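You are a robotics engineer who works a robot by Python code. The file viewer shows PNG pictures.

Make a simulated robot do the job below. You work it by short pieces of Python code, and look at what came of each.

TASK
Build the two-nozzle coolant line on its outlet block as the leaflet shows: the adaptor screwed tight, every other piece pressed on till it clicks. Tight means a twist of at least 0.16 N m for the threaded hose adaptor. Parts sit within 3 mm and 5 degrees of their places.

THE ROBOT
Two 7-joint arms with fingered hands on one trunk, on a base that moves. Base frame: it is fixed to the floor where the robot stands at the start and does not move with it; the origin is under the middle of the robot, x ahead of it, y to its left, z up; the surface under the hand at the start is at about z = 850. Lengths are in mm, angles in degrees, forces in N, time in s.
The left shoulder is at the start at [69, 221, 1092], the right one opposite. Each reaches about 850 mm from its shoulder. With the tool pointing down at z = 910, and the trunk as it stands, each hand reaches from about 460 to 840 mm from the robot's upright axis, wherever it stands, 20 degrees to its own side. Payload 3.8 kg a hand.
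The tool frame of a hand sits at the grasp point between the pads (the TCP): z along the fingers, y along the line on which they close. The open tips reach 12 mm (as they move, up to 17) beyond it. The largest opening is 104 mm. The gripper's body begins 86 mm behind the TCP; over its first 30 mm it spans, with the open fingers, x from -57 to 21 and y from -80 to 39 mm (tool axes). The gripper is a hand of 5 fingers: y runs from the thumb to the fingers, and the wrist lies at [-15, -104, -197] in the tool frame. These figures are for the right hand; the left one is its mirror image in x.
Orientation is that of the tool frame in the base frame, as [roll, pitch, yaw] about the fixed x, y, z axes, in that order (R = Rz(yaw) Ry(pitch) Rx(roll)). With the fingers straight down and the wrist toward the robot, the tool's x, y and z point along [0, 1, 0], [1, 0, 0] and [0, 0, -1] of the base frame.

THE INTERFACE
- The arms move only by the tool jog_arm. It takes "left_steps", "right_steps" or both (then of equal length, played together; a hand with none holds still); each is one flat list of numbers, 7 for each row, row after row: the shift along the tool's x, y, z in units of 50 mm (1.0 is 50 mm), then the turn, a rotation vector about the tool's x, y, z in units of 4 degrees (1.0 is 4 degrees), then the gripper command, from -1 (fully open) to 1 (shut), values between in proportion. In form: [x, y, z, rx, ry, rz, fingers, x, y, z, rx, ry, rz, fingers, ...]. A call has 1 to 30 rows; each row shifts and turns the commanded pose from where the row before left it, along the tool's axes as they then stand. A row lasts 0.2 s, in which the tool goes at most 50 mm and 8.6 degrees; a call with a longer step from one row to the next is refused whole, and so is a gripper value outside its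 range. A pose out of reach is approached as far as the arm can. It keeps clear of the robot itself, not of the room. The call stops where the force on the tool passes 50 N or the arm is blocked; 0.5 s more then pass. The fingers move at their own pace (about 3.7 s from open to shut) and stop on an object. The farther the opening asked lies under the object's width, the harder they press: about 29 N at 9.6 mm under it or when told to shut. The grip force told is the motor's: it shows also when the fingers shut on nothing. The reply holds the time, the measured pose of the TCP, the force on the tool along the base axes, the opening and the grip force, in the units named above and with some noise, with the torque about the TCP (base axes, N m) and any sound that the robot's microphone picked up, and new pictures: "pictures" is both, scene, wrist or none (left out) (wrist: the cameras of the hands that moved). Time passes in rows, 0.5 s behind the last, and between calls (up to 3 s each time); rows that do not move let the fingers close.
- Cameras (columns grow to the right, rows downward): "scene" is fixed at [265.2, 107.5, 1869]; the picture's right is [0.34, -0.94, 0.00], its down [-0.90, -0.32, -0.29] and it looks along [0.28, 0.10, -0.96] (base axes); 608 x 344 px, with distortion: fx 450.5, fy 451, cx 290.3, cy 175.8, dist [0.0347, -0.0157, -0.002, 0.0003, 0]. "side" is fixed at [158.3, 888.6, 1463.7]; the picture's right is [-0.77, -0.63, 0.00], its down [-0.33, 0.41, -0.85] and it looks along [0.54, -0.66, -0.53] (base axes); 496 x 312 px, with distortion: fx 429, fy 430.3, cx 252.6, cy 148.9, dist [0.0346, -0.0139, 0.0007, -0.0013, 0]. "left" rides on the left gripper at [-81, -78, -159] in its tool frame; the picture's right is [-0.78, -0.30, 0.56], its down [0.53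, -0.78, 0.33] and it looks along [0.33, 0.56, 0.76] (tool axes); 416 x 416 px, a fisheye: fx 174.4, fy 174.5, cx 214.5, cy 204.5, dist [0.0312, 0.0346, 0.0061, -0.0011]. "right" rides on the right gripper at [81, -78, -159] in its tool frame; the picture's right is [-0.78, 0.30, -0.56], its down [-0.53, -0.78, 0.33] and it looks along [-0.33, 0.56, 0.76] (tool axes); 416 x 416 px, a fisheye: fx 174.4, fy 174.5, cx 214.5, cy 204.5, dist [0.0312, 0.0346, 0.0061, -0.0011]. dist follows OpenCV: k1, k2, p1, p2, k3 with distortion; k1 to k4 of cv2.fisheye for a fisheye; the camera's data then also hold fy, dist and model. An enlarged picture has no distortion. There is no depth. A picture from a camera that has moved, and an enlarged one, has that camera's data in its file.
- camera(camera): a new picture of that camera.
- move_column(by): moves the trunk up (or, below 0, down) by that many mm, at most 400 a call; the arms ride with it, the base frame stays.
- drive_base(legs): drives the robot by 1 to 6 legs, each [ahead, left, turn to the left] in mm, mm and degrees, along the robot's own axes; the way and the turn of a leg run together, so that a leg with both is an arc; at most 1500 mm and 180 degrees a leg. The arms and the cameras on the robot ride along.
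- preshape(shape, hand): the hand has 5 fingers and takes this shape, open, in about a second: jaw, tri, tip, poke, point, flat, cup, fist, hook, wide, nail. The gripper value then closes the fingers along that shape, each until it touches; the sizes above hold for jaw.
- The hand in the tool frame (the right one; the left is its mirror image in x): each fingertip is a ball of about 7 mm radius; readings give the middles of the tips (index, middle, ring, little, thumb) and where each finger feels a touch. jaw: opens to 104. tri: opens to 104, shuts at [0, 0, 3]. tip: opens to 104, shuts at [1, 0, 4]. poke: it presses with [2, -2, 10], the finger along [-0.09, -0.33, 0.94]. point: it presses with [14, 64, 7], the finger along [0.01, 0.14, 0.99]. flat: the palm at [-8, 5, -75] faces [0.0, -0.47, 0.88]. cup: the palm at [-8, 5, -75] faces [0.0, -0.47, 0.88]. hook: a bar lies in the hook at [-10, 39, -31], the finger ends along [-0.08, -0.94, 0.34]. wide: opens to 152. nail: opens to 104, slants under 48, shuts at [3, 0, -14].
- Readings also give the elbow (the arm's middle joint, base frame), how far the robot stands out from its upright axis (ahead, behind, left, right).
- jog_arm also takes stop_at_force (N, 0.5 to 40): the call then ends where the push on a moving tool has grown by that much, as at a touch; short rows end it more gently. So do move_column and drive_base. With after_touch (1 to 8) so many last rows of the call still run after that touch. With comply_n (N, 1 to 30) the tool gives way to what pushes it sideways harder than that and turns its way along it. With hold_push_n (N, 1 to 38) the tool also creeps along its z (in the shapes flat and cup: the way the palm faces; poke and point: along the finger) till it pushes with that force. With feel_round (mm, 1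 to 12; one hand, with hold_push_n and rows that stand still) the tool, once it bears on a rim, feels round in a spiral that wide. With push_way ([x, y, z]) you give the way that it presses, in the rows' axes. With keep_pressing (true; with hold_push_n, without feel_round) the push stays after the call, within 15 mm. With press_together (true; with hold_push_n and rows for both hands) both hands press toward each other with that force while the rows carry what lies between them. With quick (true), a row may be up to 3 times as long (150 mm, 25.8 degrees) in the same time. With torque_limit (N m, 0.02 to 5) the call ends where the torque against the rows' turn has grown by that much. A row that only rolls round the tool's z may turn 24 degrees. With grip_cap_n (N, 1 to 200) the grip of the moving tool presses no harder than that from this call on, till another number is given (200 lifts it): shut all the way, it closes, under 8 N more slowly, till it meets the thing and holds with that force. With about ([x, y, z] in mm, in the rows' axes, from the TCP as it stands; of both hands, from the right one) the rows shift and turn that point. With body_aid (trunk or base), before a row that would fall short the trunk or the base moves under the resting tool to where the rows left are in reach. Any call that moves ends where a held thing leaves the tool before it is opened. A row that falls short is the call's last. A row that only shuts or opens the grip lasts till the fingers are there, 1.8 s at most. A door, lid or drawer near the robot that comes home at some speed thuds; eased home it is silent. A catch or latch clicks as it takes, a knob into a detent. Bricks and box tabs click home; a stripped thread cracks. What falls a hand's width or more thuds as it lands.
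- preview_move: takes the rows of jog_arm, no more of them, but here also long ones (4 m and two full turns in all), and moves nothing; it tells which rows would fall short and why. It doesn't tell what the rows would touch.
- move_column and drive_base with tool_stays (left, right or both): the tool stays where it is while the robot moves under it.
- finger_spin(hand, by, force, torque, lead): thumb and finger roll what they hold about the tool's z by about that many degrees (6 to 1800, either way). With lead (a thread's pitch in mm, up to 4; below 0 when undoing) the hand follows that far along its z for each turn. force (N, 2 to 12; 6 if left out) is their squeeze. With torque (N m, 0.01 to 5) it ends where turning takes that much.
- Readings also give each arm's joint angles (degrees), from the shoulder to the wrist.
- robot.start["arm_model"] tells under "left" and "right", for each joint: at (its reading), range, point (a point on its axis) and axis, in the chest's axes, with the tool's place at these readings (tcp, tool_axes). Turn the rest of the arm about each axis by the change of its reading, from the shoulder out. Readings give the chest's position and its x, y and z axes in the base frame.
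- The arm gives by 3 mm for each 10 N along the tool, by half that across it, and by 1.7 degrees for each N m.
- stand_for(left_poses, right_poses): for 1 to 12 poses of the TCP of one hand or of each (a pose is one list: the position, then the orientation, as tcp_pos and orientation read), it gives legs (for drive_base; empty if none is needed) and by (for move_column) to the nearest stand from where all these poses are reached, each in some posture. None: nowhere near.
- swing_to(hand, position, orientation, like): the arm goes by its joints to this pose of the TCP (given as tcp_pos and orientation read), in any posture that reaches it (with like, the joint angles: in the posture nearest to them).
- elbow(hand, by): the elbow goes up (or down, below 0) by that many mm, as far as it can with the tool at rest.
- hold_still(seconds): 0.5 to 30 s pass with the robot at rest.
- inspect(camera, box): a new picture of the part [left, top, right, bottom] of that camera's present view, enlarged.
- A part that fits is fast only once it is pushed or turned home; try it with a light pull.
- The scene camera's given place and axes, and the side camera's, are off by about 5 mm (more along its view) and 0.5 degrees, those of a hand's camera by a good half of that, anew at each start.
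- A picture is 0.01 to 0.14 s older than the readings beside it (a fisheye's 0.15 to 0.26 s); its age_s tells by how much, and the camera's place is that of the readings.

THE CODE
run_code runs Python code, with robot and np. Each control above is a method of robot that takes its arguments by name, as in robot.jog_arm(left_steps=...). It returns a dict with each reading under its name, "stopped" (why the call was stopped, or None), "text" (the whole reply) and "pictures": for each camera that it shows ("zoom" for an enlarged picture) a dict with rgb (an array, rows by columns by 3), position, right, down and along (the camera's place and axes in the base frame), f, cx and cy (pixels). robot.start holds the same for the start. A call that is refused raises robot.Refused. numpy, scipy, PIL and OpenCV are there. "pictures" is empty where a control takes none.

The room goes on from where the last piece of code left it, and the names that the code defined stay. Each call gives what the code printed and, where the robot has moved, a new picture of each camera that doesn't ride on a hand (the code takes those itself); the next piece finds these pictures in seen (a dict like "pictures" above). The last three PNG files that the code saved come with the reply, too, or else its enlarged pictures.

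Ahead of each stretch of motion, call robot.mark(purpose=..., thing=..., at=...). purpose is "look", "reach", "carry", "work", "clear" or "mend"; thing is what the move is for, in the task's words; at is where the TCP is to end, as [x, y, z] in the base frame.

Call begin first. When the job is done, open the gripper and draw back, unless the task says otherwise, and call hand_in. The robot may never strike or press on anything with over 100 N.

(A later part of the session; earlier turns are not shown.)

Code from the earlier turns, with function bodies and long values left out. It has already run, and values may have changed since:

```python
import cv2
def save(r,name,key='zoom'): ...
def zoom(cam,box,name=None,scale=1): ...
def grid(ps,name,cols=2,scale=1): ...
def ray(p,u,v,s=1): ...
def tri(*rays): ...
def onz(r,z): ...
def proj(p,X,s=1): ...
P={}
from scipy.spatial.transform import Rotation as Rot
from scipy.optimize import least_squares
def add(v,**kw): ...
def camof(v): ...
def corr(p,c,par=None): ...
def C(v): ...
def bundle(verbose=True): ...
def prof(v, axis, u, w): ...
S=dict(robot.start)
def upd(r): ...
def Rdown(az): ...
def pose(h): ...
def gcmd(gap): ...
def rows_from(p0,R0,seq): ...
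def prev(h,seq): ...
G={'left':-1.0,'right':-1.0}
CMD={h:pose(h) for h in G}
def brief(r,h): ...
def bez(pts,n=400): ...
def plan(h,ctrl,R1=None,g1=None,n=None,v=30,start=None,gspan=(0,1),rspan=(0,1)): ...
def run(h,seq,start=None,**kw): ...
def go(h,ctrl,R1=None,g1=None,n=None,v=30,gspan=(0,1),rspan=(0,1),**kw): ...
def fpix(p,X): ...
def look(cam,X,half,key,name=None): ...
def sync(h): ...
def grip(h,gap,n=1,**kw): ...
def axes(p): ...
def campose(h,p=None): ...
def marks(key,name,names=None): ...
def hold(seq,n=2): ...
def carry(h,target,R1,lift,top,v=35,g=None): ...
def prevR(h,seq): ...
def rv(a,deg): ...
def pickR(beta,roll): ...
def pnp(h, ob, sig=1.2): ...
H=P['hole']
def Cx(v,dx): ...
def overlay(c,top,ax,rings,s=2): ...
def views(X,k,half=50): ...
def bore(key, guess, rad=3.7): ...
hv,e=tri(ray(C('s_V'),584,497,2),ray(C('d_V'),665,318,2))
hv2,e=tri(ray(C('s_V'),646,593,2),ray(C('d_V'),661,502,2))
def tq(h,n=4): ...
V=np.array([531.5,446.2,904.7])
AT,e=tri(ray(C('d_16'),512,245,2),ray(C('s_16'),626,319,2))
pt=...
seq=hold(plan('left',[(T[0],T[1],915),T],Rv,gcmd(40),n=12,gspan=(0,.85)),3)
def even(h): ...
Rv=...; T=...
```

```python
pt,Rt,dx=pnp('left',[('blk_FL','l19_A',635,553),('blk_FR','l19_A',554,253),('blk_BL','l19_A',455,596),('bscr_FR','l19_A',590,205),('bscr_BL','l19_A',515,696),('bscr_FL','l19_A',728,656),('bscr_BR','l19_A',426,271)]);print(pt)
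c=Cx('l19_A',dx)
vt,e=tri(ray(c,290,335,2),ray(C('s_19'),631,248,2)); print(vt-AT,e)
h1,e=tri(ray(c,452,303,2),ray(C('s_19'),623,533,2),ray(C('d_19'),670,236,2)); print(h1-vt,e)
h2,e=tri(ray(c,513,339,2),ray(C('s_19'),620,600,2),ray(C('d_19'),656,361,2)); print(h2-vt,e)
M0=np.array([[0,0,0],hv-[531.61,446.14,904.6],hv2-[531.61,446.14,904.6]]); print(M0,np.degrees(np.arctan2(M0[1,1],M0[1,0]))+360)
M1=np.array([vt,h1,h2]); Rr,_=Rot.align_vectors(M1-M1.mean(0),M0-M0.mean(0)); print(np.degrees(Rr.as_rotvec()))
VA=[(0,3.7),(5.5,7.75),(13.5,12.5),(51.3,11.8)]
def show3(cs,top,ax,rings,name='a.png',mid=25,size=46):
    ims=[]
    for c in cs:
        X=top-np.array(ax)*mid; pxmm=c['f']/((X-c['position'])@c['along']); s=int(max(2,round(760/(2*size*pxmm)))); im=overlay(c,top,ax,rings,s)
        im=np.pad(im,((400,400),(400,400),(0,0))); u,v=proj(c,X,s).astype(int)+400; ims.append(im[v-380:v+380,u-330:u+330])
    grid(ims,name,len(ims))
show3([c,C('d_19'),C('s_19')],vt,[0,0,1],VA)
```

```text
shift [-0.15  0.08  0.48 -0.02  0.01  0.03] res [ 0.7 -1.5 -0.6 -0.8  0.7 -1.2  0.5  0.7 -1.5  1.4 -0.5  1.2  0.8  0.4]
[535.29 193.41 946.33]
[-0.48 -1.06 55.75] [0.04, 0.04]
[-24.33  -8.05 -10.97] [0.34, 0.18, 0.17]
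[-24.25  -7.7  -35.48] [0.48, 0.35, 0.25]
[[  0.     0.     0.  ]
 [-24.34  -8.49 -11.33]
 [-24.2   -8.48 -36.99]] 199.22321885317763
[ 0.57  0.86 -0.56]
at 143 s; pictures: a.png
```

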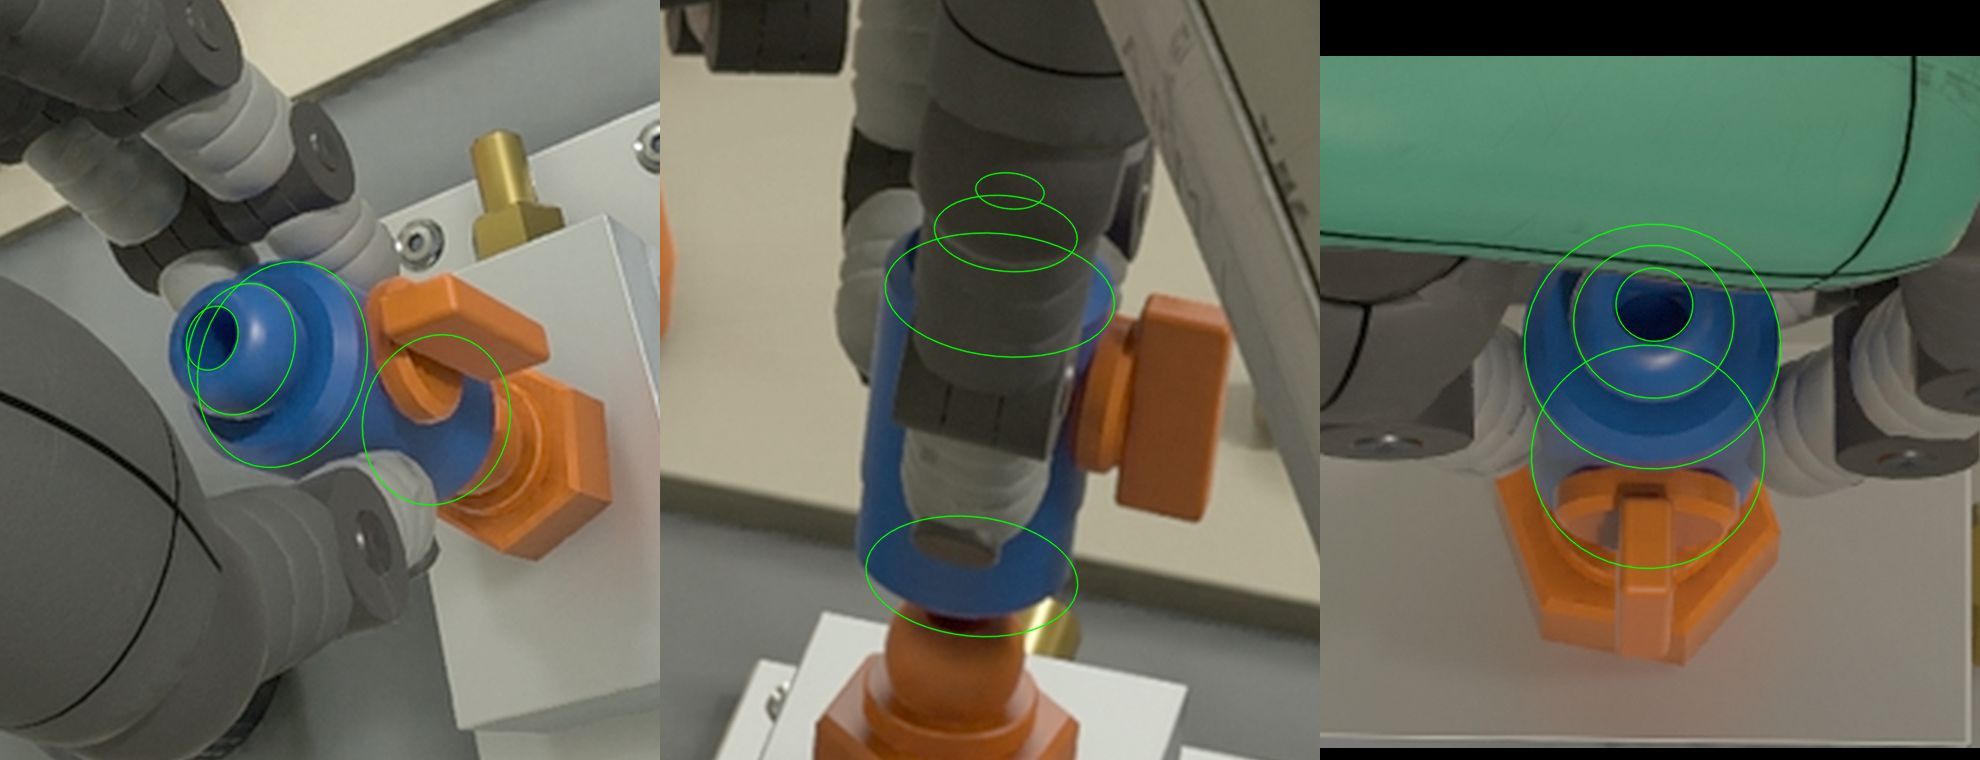

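```python
from scipy.ndimage import map_coordinates, distance_transform_edt
def edgepts(c,col,s=3):
    im=cv2.resize(c['rgb'],None,fx=s,fy=s,interpolation=cv2.INTER_CUBIC).astype(np.float32); im=cv2.GaussianBlur(im,(0,0),s*0.7)
    R_,G_,B_=im[...,0],im[...,1],im[...,2]
    m=((B_-R_)/(B_+R_+12)>0.17) if col=='b' else ((R_-G_)/(R_+G_+12)>0.21)
    cs,_=cv2.findContours(m.astype(np.uint8),cv2.RETR_EXTERNAL,cv2.CHAIN_APPROX_NONE)
    cs=[k[::3,0] for k in cs if len(k)>40]
    if not cs: return np.zeros((0,2))
    return (np.concatenate(cs)+0.5)/s-0.5
def rays(c,uv):
    d=c['along']+np.outer((uv[:,0]-c['cx'])/c['f'],c['right'])+np.outer((uv[:,1]-c['cy'])/c['f'],c['down']); return d/np.linalg.norm(d,axis=1)[:,None]
def mksdf(pr):
    k=10;L=pr[-1][0]; img=np.zeros((int((L+60)*k),80*k),np.uint8)
    poly=np.array([(40+r_,d+30) for d,r_ in pr]+[(40-r_,d+30) for d,r_ in pr[::-1]])*k
    cv2.fillPoly(img,[np.round(poly).astype(np.int32)],1); return (distance_transform_edt(1-img)-distance_transform_edt(img))/k
def raydist(sdf,o,D,top,ax,L):
    t0=D@(top-ax*L/2-o); ts=t0[:,None]+np.linspace(-L/2-16,L/2+16,int(2*L+64))[None]
    X=o+D[:,None]*ts[...,None]-top; d=-X@ax; r_=np.linalg.norm(X+d[...,None]*ax,axis=-1)
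    return map_coordinates(sdf,[(d+30)*10,(r_+40)*10],order=1,mode='nearest').min(1)
PROF={'valve':[(0,4.8),(1.5,6.6),(3.5,7.6),(5.5,7.8),(8,7.4),(11,6),(11.3,10.2),(13.3,12.5),(41,12.5),(41.5,12),(49.5,12),(50.3,11.3)]}
def axof(x): a=np.array([x[3],x[4],57.3]); return a/np.linalg.norm(a)
def fitpart(name,cs,col,top0,pts=(),show='a.png',fix=False,ax0=(0,0),w=6):
    pr=PROF[name];sdf=mksdf(pr);L=pr[-1][0]; x=np.r_[top0,ax0]
    E=[edgepts(c,col) for c in cs]; D=[rays(c,e) for c,e in zip(cs,E)]
    for th in (2.5,1.2,0.6):
        ds=[raydist(sdf,c['position'],d,x[:3],axof(x),L) for c,d in zip(cs,D)]; I=[np.abs(d)<th for d in ds]
        if fix: break
        def f(x):
            R=[raydist(sdf,c['position'],d[i],x[:3],axof(x),L) for c,d,i in zip(cs,D,I) if i.any()]
            R=np.concatenate(R); sc=th/3; R=np.sign(R)*sc*np.sqrt(np.log1p((R/sc)**2))
            return np.concatenate([R]+[w*np.cross(x[:3]-o,d) for o,d in pts])
        x=x+least_squares(lambda y:f(x+y-1),np.ones(5),diff_step=0.05).x-1
    ds=[raydist(sdf,c['position'],d,x[:3],axof(x),L) for c,d in zip(cs,D)]
    top,ax=x[:3],axof(x); print(name,'top',top,'lean x,y',x[3:],'bottom',top-ax*L,[(int((np.abs(d)<0.6).sum()),round(float(d[np.abs(d)<0.6].std()),2)) for d in ds])
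    if show:
        ims=[]
        for c,e,d in zip(cs,E,ds):
            X=top-ax*L/2; pxmm=c['f']/((X-c['position'])@c['along']); s=int(max(2,round(700/((L+30)*pxmm)))); im=overlay(c,top,ax,[(0,3.7),pr[-1]],s)
            for (u,v),q in zip(e,d):
                if abs(q)<2: cv2.circle(im,(int((u+.5)*s),int((v+.5)*s)),1,(255,255,0) if abs(q)<0.3 else (255,0,255) if q>0 else (0,255,255),-1)
            im=np.pad(im,((400,400),(400,400),(0,0))); u,v=proj(c,X,s).astype(int)+400; ims.append(im[v-380:v+380,u-300:u+300])
        grid(ims,show,len(ims))
    return top,ax,top-ax*L
fitpart('valve',[C('d_V'),C('s_V')],'b',np.array([531.61,446.14,904.6]),fix=True)
vt,ax,vb=fitpart('valve',[c,C('d_19'),C('s_19')],'b',vt,[ray(c,290,335,2),ray(C('s_19'),631,248,2)],show='b.png'); print(vb-AT)
```

```text
valve top [531.61 446.14 904.6 ] lean x,y [0. 0.] bottom [531.61 446.14 854.3 ] [(292, 0.34), (294, 0.34)]
valve top [533.86 191.92 969.6 ] lean x,y [-1.36  0.68] bottom [535.05 191.32 919.32] [(137, 0.25), (180, 0.3), (167, 0.34)]
[ 0.24 -1.54  6.48]
at 143 s; pictures: a.png, b.png
```

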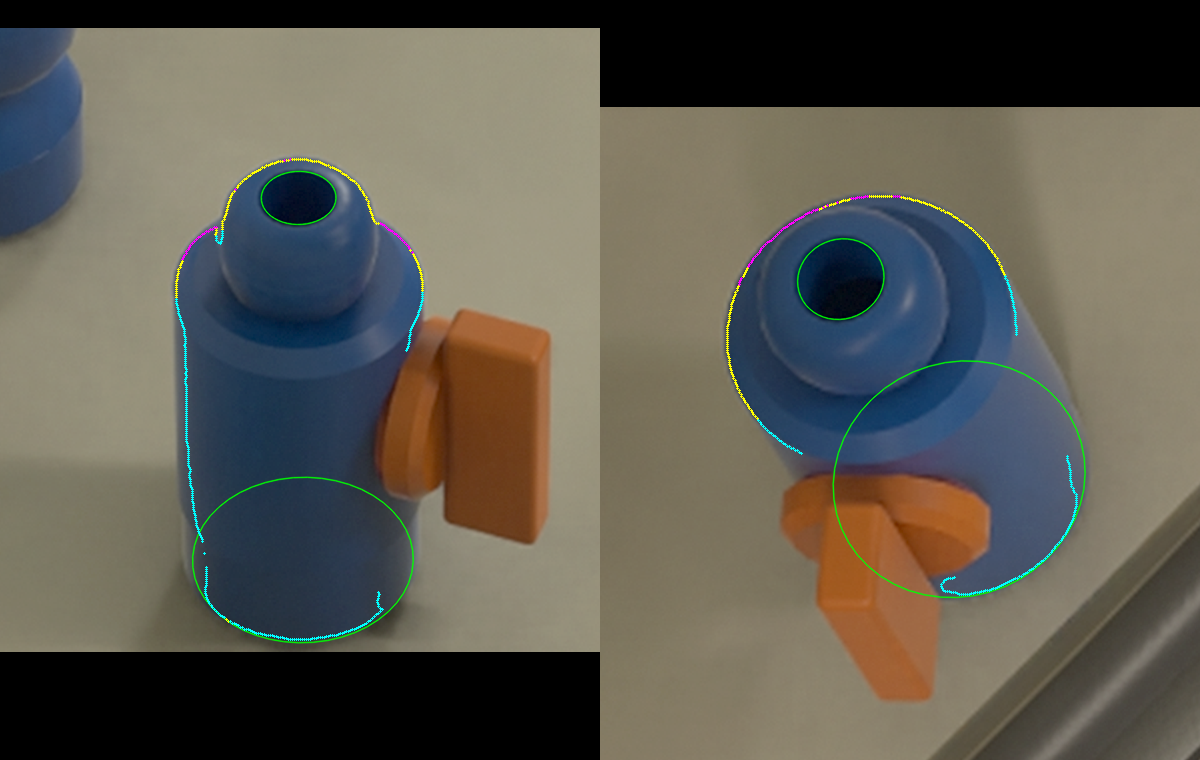

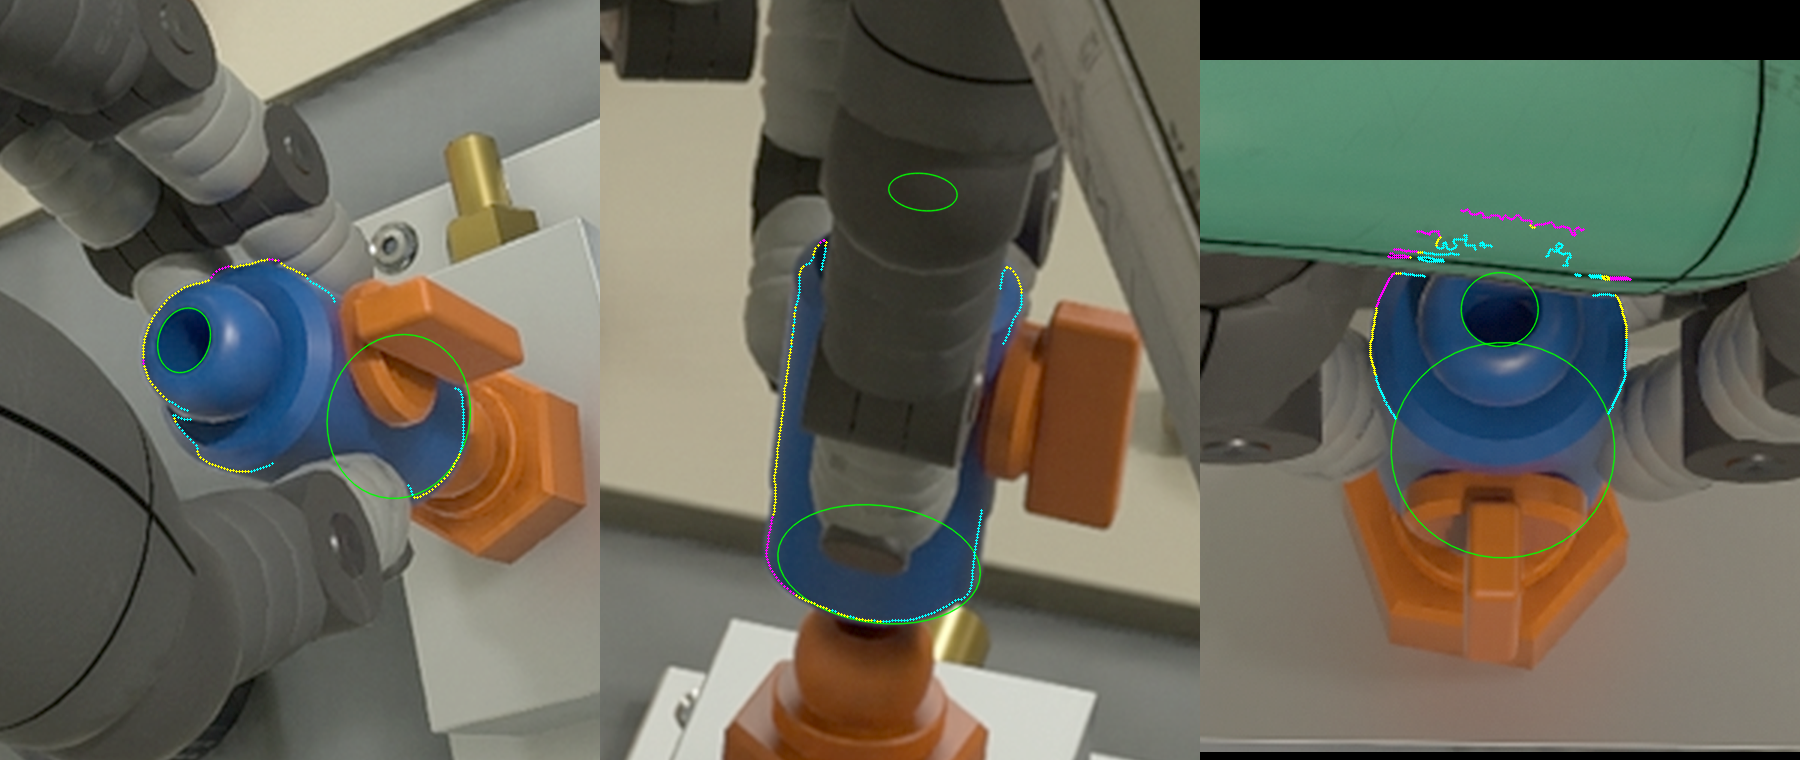

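```python
p,R=CMD['left']; g=G['left']; R1=rv([0,0,1],1.0)*rv([0,1,0],1.3)*R; q=p+[0,1.05,0]
robot.mark(purpose='work',thing='valve',at=(q-[0,0,17.5]).tolist())
z0=S['left_tcp_pos'][2]
seq=[(q-[0,0,z],R1,g) for z in [1.5,4,6,7.5]+list(np.arange(8.7,24,1.2))]
r=run('left',seq,stop_at_force=12); print(S['left_fingertips'],campose('left')[0])
views(AT+[0,0,10],20,62); look('side',AT+[0,0,15],24,'d_20','b.png');
```

```text
t 146.9 stop None | tcp_pos=[534.8, 195.6, 929.3] orientation=[-180.0, 0.6, 30.7] ft_force=[2.0, 1.0, 8.5] wrist_torque=[-0.09, -0.08, 0.06] finger_gap=14.4 gripper_force=28.9
    left_touch: [[-7.9, 10.9, 4.0], [5.1, 11.1, 6.0], -, -, [-1.2, -12.6, 1.9]]
    left joints allow a turn about the tool's z of: [140.0, -190.0]
    heard: snap
[[-9.8, 16.0, 3.7], [8.0, 14.2, 4.6], [24.4, -3.4, -65.4], [36.6, -5.9, -69.5], [-1.1, -16.4, 2.8]] [533.79 195.88 929.38]
l20_A hole 508.6 426.3
l20_A blk_FL 639.7 568.1
l20_A blk_BL 450.7 610.5
l20_A blk_BR 406.0 312.1
l20_A blk_FR 564.3 252.1
at 147 s; pictures: scene, side, a.png, c.png, b.png
```

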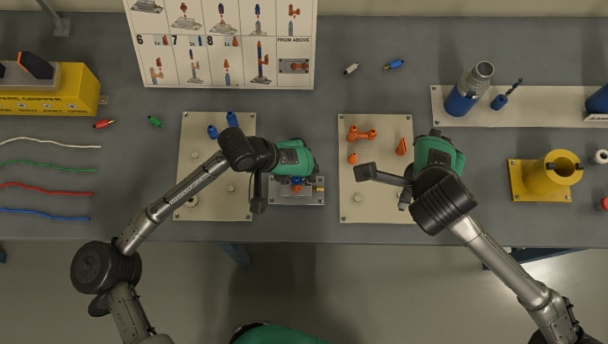

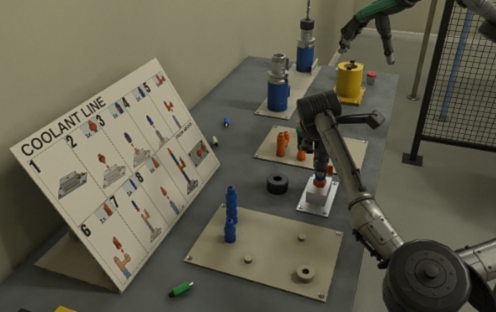

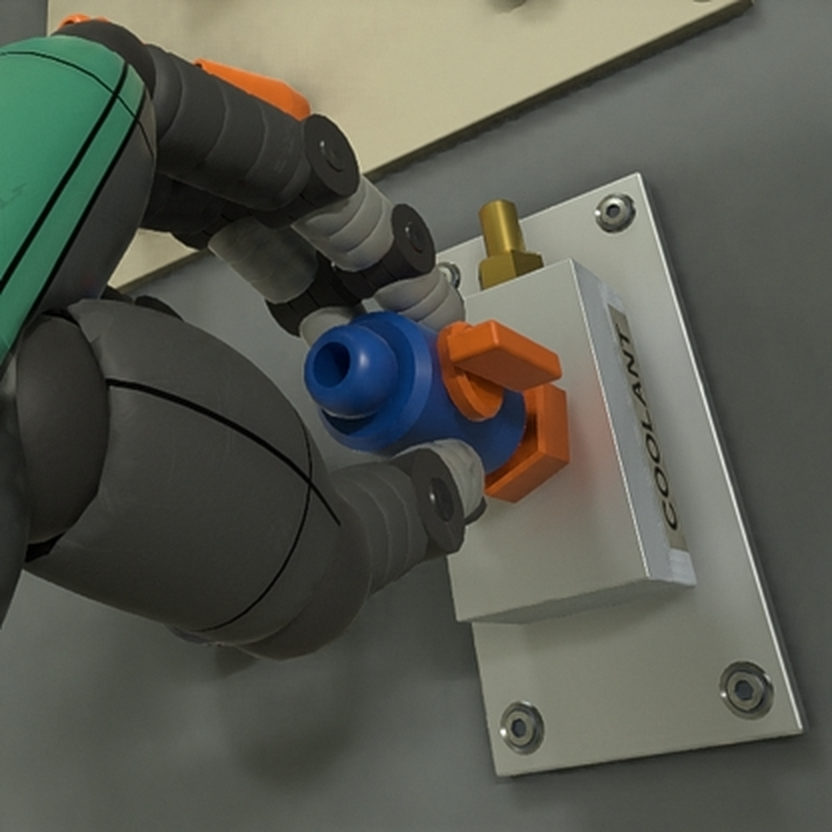

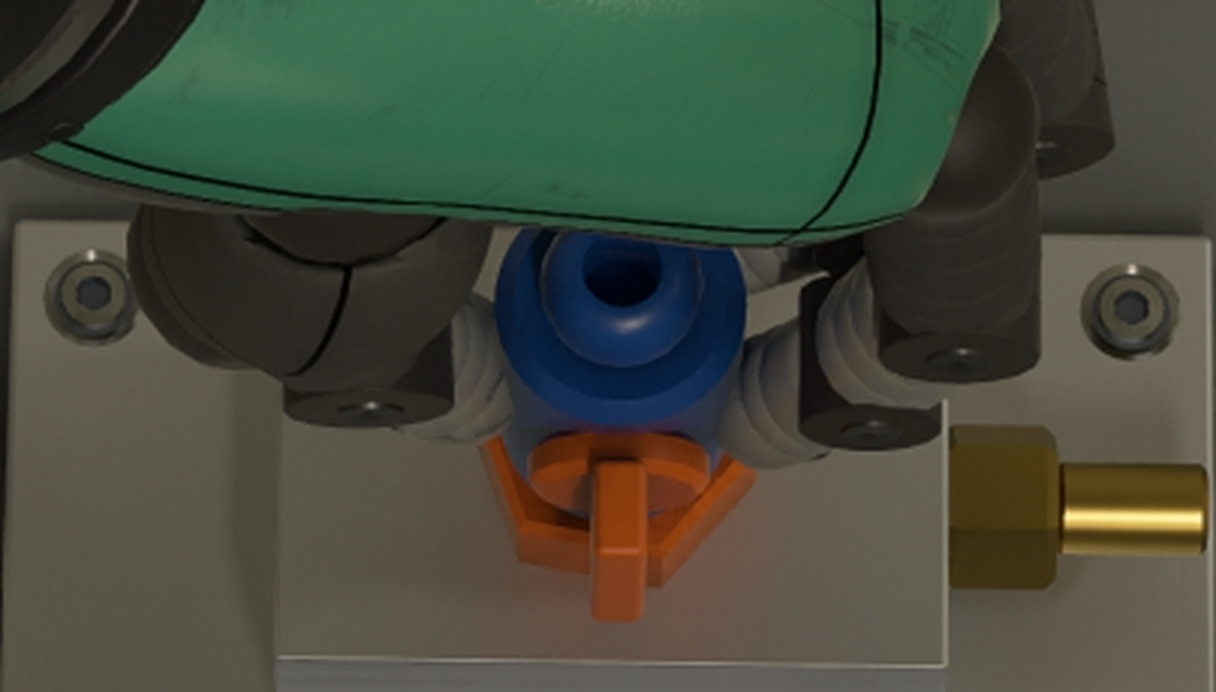

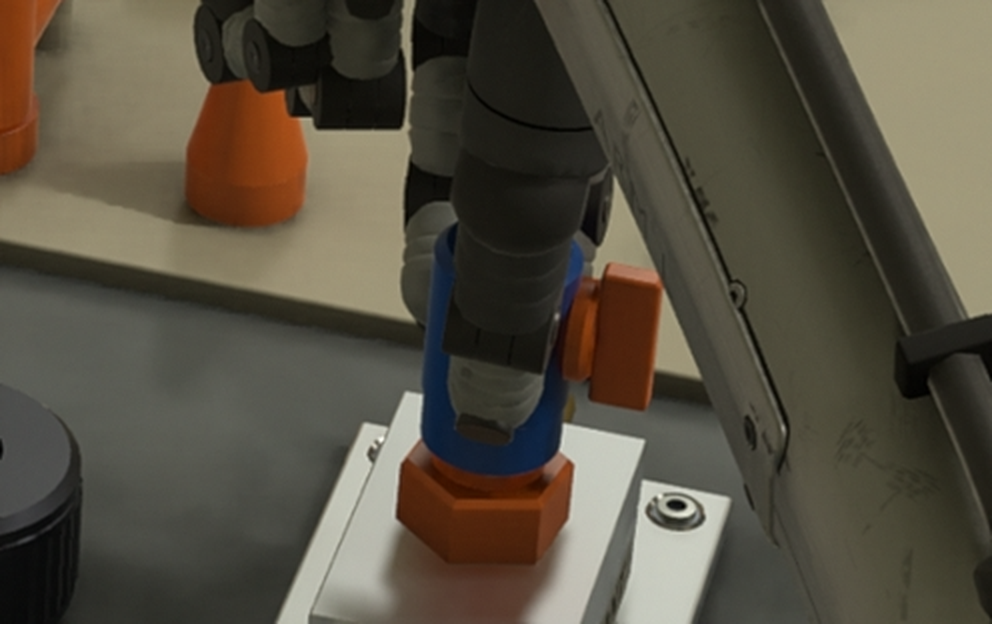

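```python
pt,Rt,dx=pnp('left',[('blk_FL','l20_A',648,578),('blk_FR','l20_A',571,259),('blk_BL','l20_A',457,621),('bscr_FR','l20_A',613,211),('bscr_BL','l20_A',520,728),('bscr_FL','l20_A',745,690)]);print(pt)
c=Cx('l20_A',dx)
vt,e=tri(ray(c,331,364,2),ray(C('s_20'),622,268,2)); print(vt-AT,e)
h1,e=tri(ray(c,498,332,2),ray(C('s_20'),618,549,2),ray(C('d_20'),660,279,2)); d=h1-vt; print(d,e,np.degrees(np.arctan2(d[1],d[0]))+360)
p,R=CMD['left']; g=G['left']
r=run('left',hold([(p+[0,0,z],R,g) for z in (2,4,5.5,6.5)],2)); print(campose('left')[0])
```

```text
shift [ 1.75 -1.51  0.25  0.01 -0.    0.05] res [ 0.7 -0.3  0.3 -0.4  0.9 -1.4  0.8  0.7 -1.9  0.3 -0.9  1. ]
[535.54 194.37 929.63]
[-0.11 -0.22 40.13] [0.02, 0.02]
[-24.11  -8.52 -11.57] [0.53, 0.26, 0.3] 199.4730318619956
t 148.2 stop None | tcp_pos=[534.6, 195.8, 929.7] orientation=[-179.7, 0.8, 30.6] ft_force=[2.3, -0.9, -0.4] wrist_torque=[-0.11, -0.13, 0.09] finger_gap=14.1 gripper_force=28.1
    left_mean force: [3.1, -0.59, -0.8]
    left_touch: [[-9.3, 10.4, 4.6], [5.4, 11.0, 6.9], -, -, [-1.2, -11.3, 2.1]]
    right_mean force: [-0.18, -0.23, 0.32]
    left joints allow a turn about the tool's z of: [140.0, -200.0]
[533.13 195.34 930.09]
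at 148 s; pictures: scene, side
```

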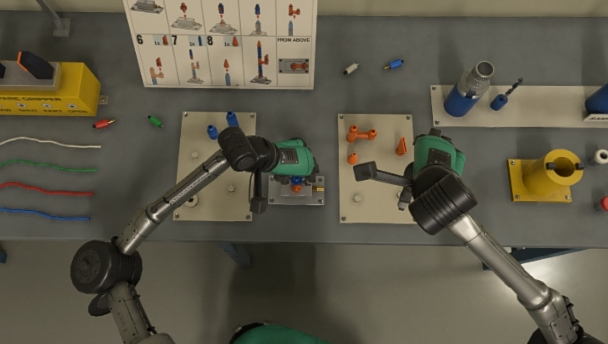

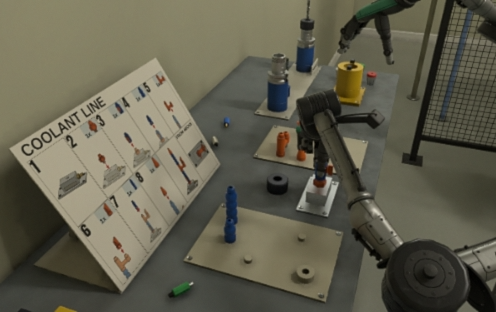

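```python
p,R=CMD['left']
r=run('left',hold([(p+[0,0,z],R,g) for z in (1.3,2.5)],2))
P['v_top']=vt; SH=P['short'].copy()
if r['left_mean force'][2]<-2 and r['left_tcp_pos'][2]<931.5:
    p,R=CMD['left']; robot.mark(purpose='clear',thing='valve',at=[535,194,975])
    r=grip('left',42)
    CMD['left']=((pose('left')[0]+campose('left')[0])/2+[1,-1,0],R)
    robot.mark(purpose='reach',thing='short hose',at=[SH[0],SH[1],883])
    Rh=Rdown(-50)
    r=run('left',hold(carry('left',(SH[0],SH[1],928),Rh,38,1005,v=40),2)); print(campose('left')[0])
    look('left',SH+[0,0,0],60,'l21_A');marks('l21_A','a.png')
    look('side',vt+[0,0,-25],24,'d_21','b.png');look('scene',vt+[0,0,-20],16,'s_21','c.png');
```

```text
t 149.1 stop None | tcp_pos=[534.9, 193.9, 930.2] orientation=[-179.6, 0.8, 30.6] ft_force=[1.1, -0.6, -5.9] wrist_torque=[-0.08, -0.09, 0.04] finger_gap=13.7 gripper_force=28.1
    left_mean force: [1.58, -0.32, -4.81]
    left_touch: [[-8.3, 11.1, 3.7], [4.7, 10.4, 6.1], -, -, [-0.8, -11.6, 1.9]]
    right_mean force: [0.31, 0.86, -0.26]
    left joints allow a turn about the tool's z of: [140.0, -200.0]
t 152.1 stop None | tcp_pos=[534.7, 193.6, 930.0] orientation=[-179.9, 0.5, 30.8] ft_force=[-0.2, -0.7, 0.4] wrist_torque=[0.0, 0.01, 0.03] finger_gap=41.5 gripper_force=0.1
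    left_mean force: [0.46, -0.01, -0.2]
    right_mean force: [0.09, -0.07, -0.03]
    left joints allow a turn about the tool's z of: [140.0, -200.0]
t 155.6 stop None | tcp_pos=[593.7, 427.5, 929.8] orientation=[179.7, -0.1, 40.1] ft_force=[0.4, 0.0, -0.1] wrist_torque=[-0.02, 0.01, -0.01] finger_gap=41.5 gripper_force=0.1
    left_mean force: [0.12, 0.05, -0.2]
    right_mean force: [0.03, -0.24, 0.15]
    left joints allow a turn about the tool's z of: [40.0, -190.0]
[592.85 426.88 930.27]
l21_A valve 699.0 601.0
l21_A short 404.2 385.5
l21_A long 223.6 109.5
l21_A Lscr_BL 319.3 754.0
l21_A Lscr_BR 324.3 129.7
l21_A Lcor_BL 294.3 792.4
at 156 s; pictures: scene, side, a.png, b.png, c.png
```

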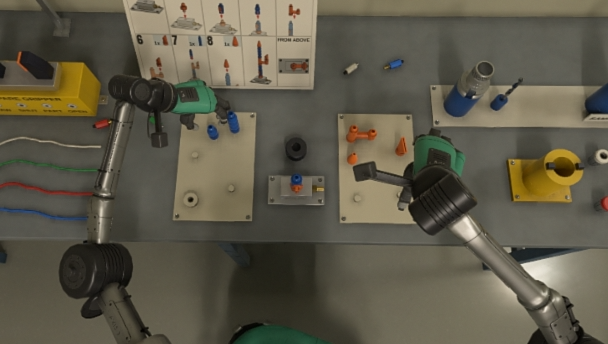

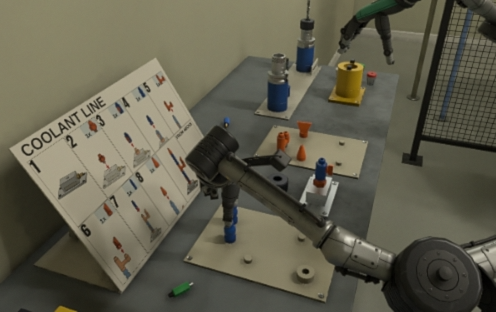

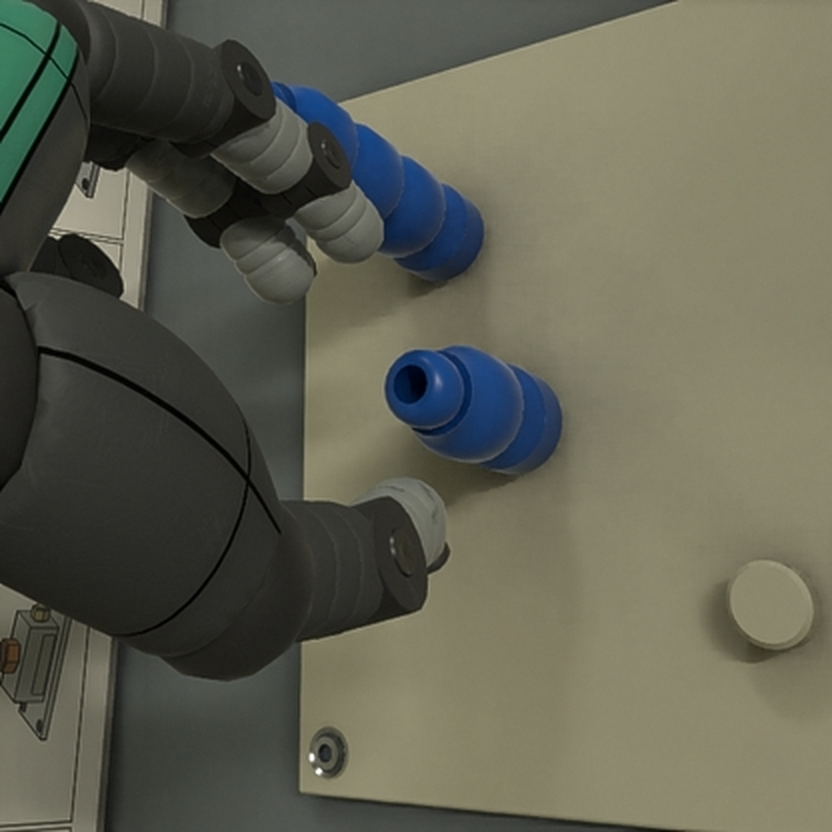

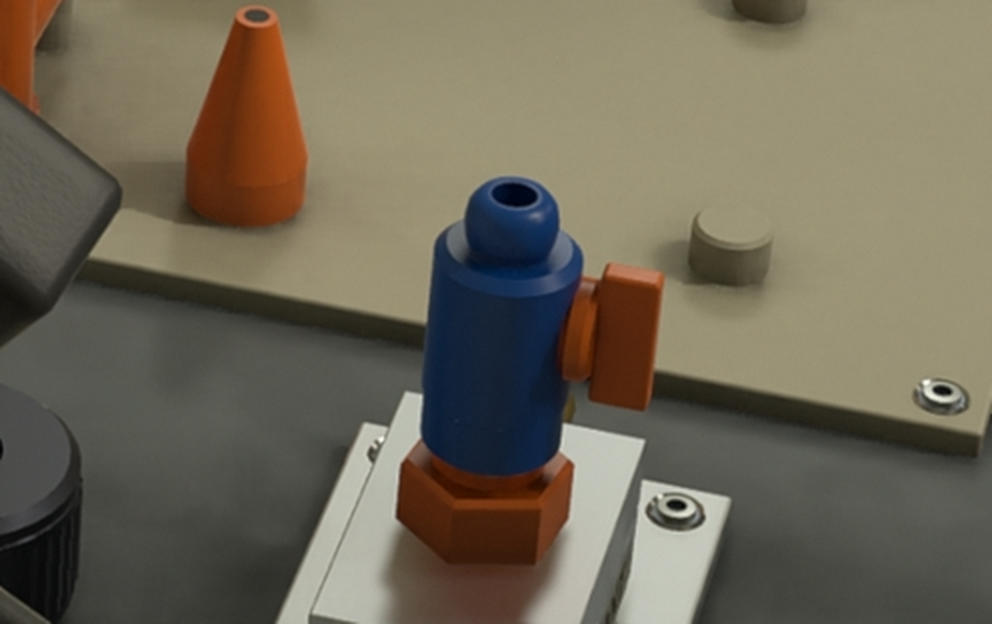

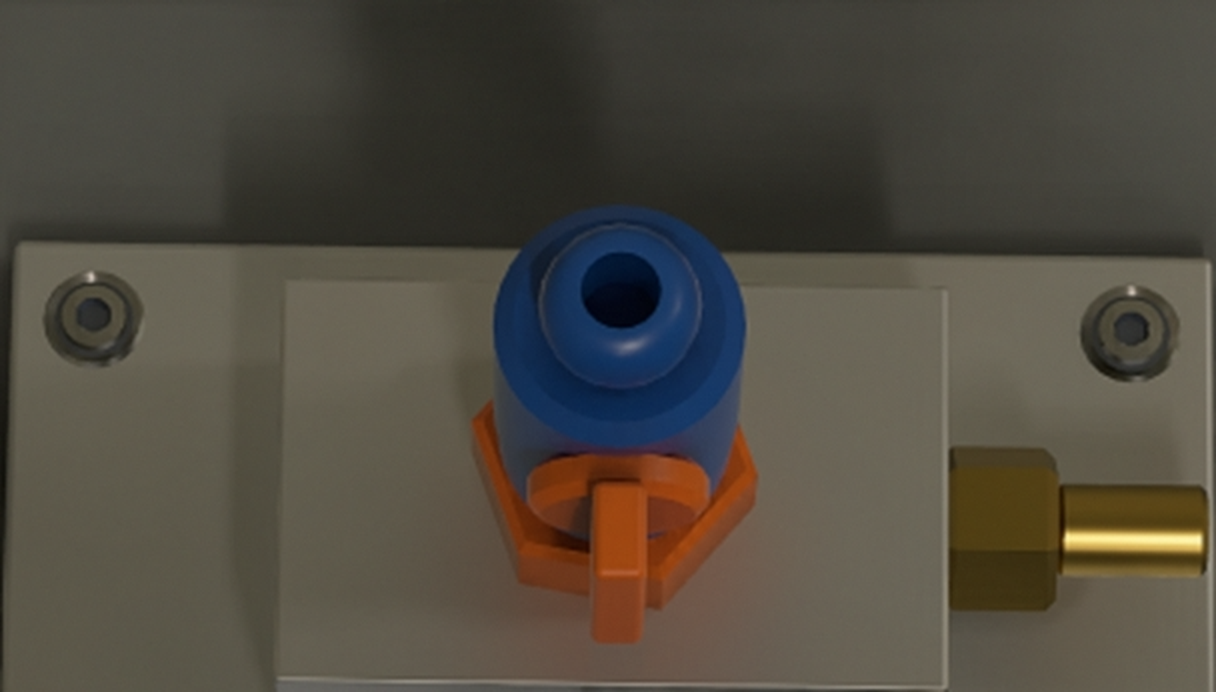

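```python
VT,e=tri(ray(C('d_21'),514,194,2),ray(C('s_21'),621,290,2)); print(VT,e,VT-AT); P['v_top']=VT
look('scene',(SH+P['long'])/2-[0,0,20],22,'s_22');marks('s_22','a.png',['short','long'])
pt,Rt,dx=pnp('left',[('short','l21_A',409,384),('Lscr_BL','l21_A',325,753),('Lcor_BL','l21_A',300,792)]);print(pt)
for az in (0,10,15,20): print(az,Rdown(az).inv().apply(P['long']-SH))
```

```text
[534.8  192.75 952.89] [0.16, 0.16] [-0.01 -0.1  40.05]
s_22 short 439.8 393.5
s_22 long 746.4 177.4
shift [ 0.86  0.53  0.46  0.   -0.01  0.03] res [ 0.9  0.3 -0.6  0.1 -0.6 -0.4]
[593.71 427.41 930.73]
0 [-41.41  32.07 -40.22]
10 [-46.35  24.39 -40.22]
15 [-48.3   20.26 -40.22]
20 [-49.88  15.97 -40.22]
at 156 s; pictures: a.png
```

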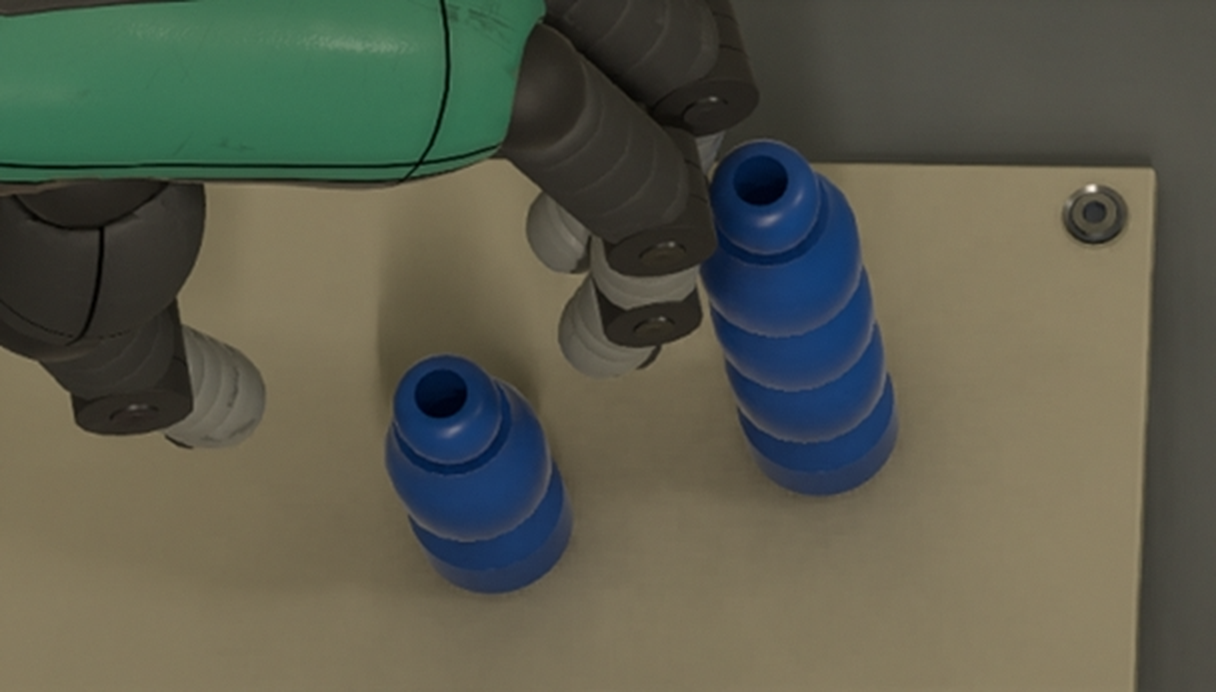

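```python
CMD['left']=(pt,pose('left')[1]); SH=np.array([595.1,425.4,904.7]); T=np.array([SH[0],SH[1],883.]); Rh=Rdown(15)
aw=np.array([-0.62,0.78,0])
seq=hold(plan('left',[pt+aw*14+[0,0,0],np.array([T[0],T[1],925])+aw*10,(T[0],T[1],918),(T[0],T[1],905),T],Rh,gcmd(40),n=19,rspan=(0,0.55)),3)
print([(round(float((q-T)@aw),1),round(q[2]),round(R_.as_euler('xyz',degrees=True)[2]-90)) for q,R_,_ in seq])
print(max(np.degrees((a[1].inv()*b[1]).magnitude()) for a,b in zip(seq,seq[1:])))
print(robot.preview_move(left_steps=rows_from(*CMD['left'],seq))['text'])
```

```text
[(2.9, 931, -49), (4.1, 931, -46), (6.1, 931, -42), (8.6, 930, -36), (9.5, 927, -30), (8.1, 924, -22), (6.2, 920, -14), (4.4, 917, -5), (2.8, 913, 4), (1.7, 908, 14), (0.9, 904, 15), (0.5, 900, 15), (0.2, 896, 15), (0.1, 892, 15), (0.0, 889, 15), (0.0, 887, 15), (0.0, 885, 15), (0.0, 883, 15), (0.0, 883, 15), (0.0, 883, 15), (0.0, 883, 15), (0.0, 883, 15)]
9.307323590113553
every row is in reach
left fingertips at the last pose, as now bent (base frame): [[624.0, 424.0, 880.0], [620.0, 440.0, 880.0], [581.0, 447.0, 939.0], [577.0, 457.0, 946.0], [567.0, 418.0, 881.0]]
at 156 s; pictures: scene, side
```

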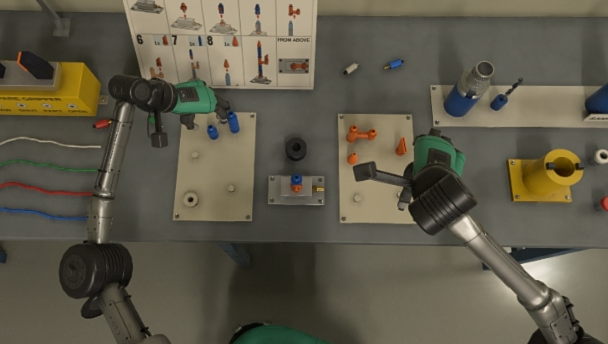

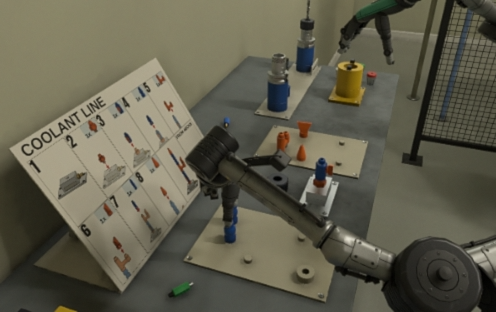

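```python
tab=[(6,931,-48),(10,931,-43),(11,930,-36),(11,929,-28),(10,927,-20),(8,924,-12),(5.5,921,-4),(3,917,3),(1,912,9),(0,906,13),(0,899,15),(0,892,15),(0,886,15),(0,883,15)]
seq=hold([(np.array([T[0],T[1],z])+aw*a,Rdown(az),G['left']) for a,z,az in tab],3)
r=run('left',seq); print(S['left_fingertips'],campose('left')[0])
look('left',SH+[0,0,-20],65,'l23_A');marks('l23_A','a.png')
look('side',SH+[0,0,-5],30,'d_23','b.png');look('scene',(SH+P['long'])/2-[0,0,20],22,'s_23');marks('s_23','c.png',['short','long'])
```

```text
t 159.1 stop None | tcp_pos=[593.6, 424.4, 882.6] orientation=[-180.0, -0.2, 104.9] ft_force=[0.0, -0.2, 0.3] wrist_torque=[0.01, -0.01, 0.0] finger_gap=41.5 gripper_force=0.1
    left_mean force: [-0.26, -0.23, -0.15]
    right_mean force: [0.1, 0.04, -0.15]
    left joints allow a turn about the tool's z of: [100.0, -130.0]
[[-9.4, 28.1, 3.7], [7.7, 28.1, 4.0], [25.9, -6.0, -55.5], [35.7, -9.4, -61.8], [0.1, -29.1, 4.2]] [593.28 424.05 883.42]
l23_A valve 275.5 770.3
l23_A short 356.0 362.3
l23_A long 400.5 23.8
l23_A Lscr_BL 212.8 380.5
l23_A Lcor_BL 190.2 373.2
s_23 short 439.8 393.5
s_23 long 746.4 177.4
at 159 s; pictures: scene, side, a.png, b.png, c.png
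```

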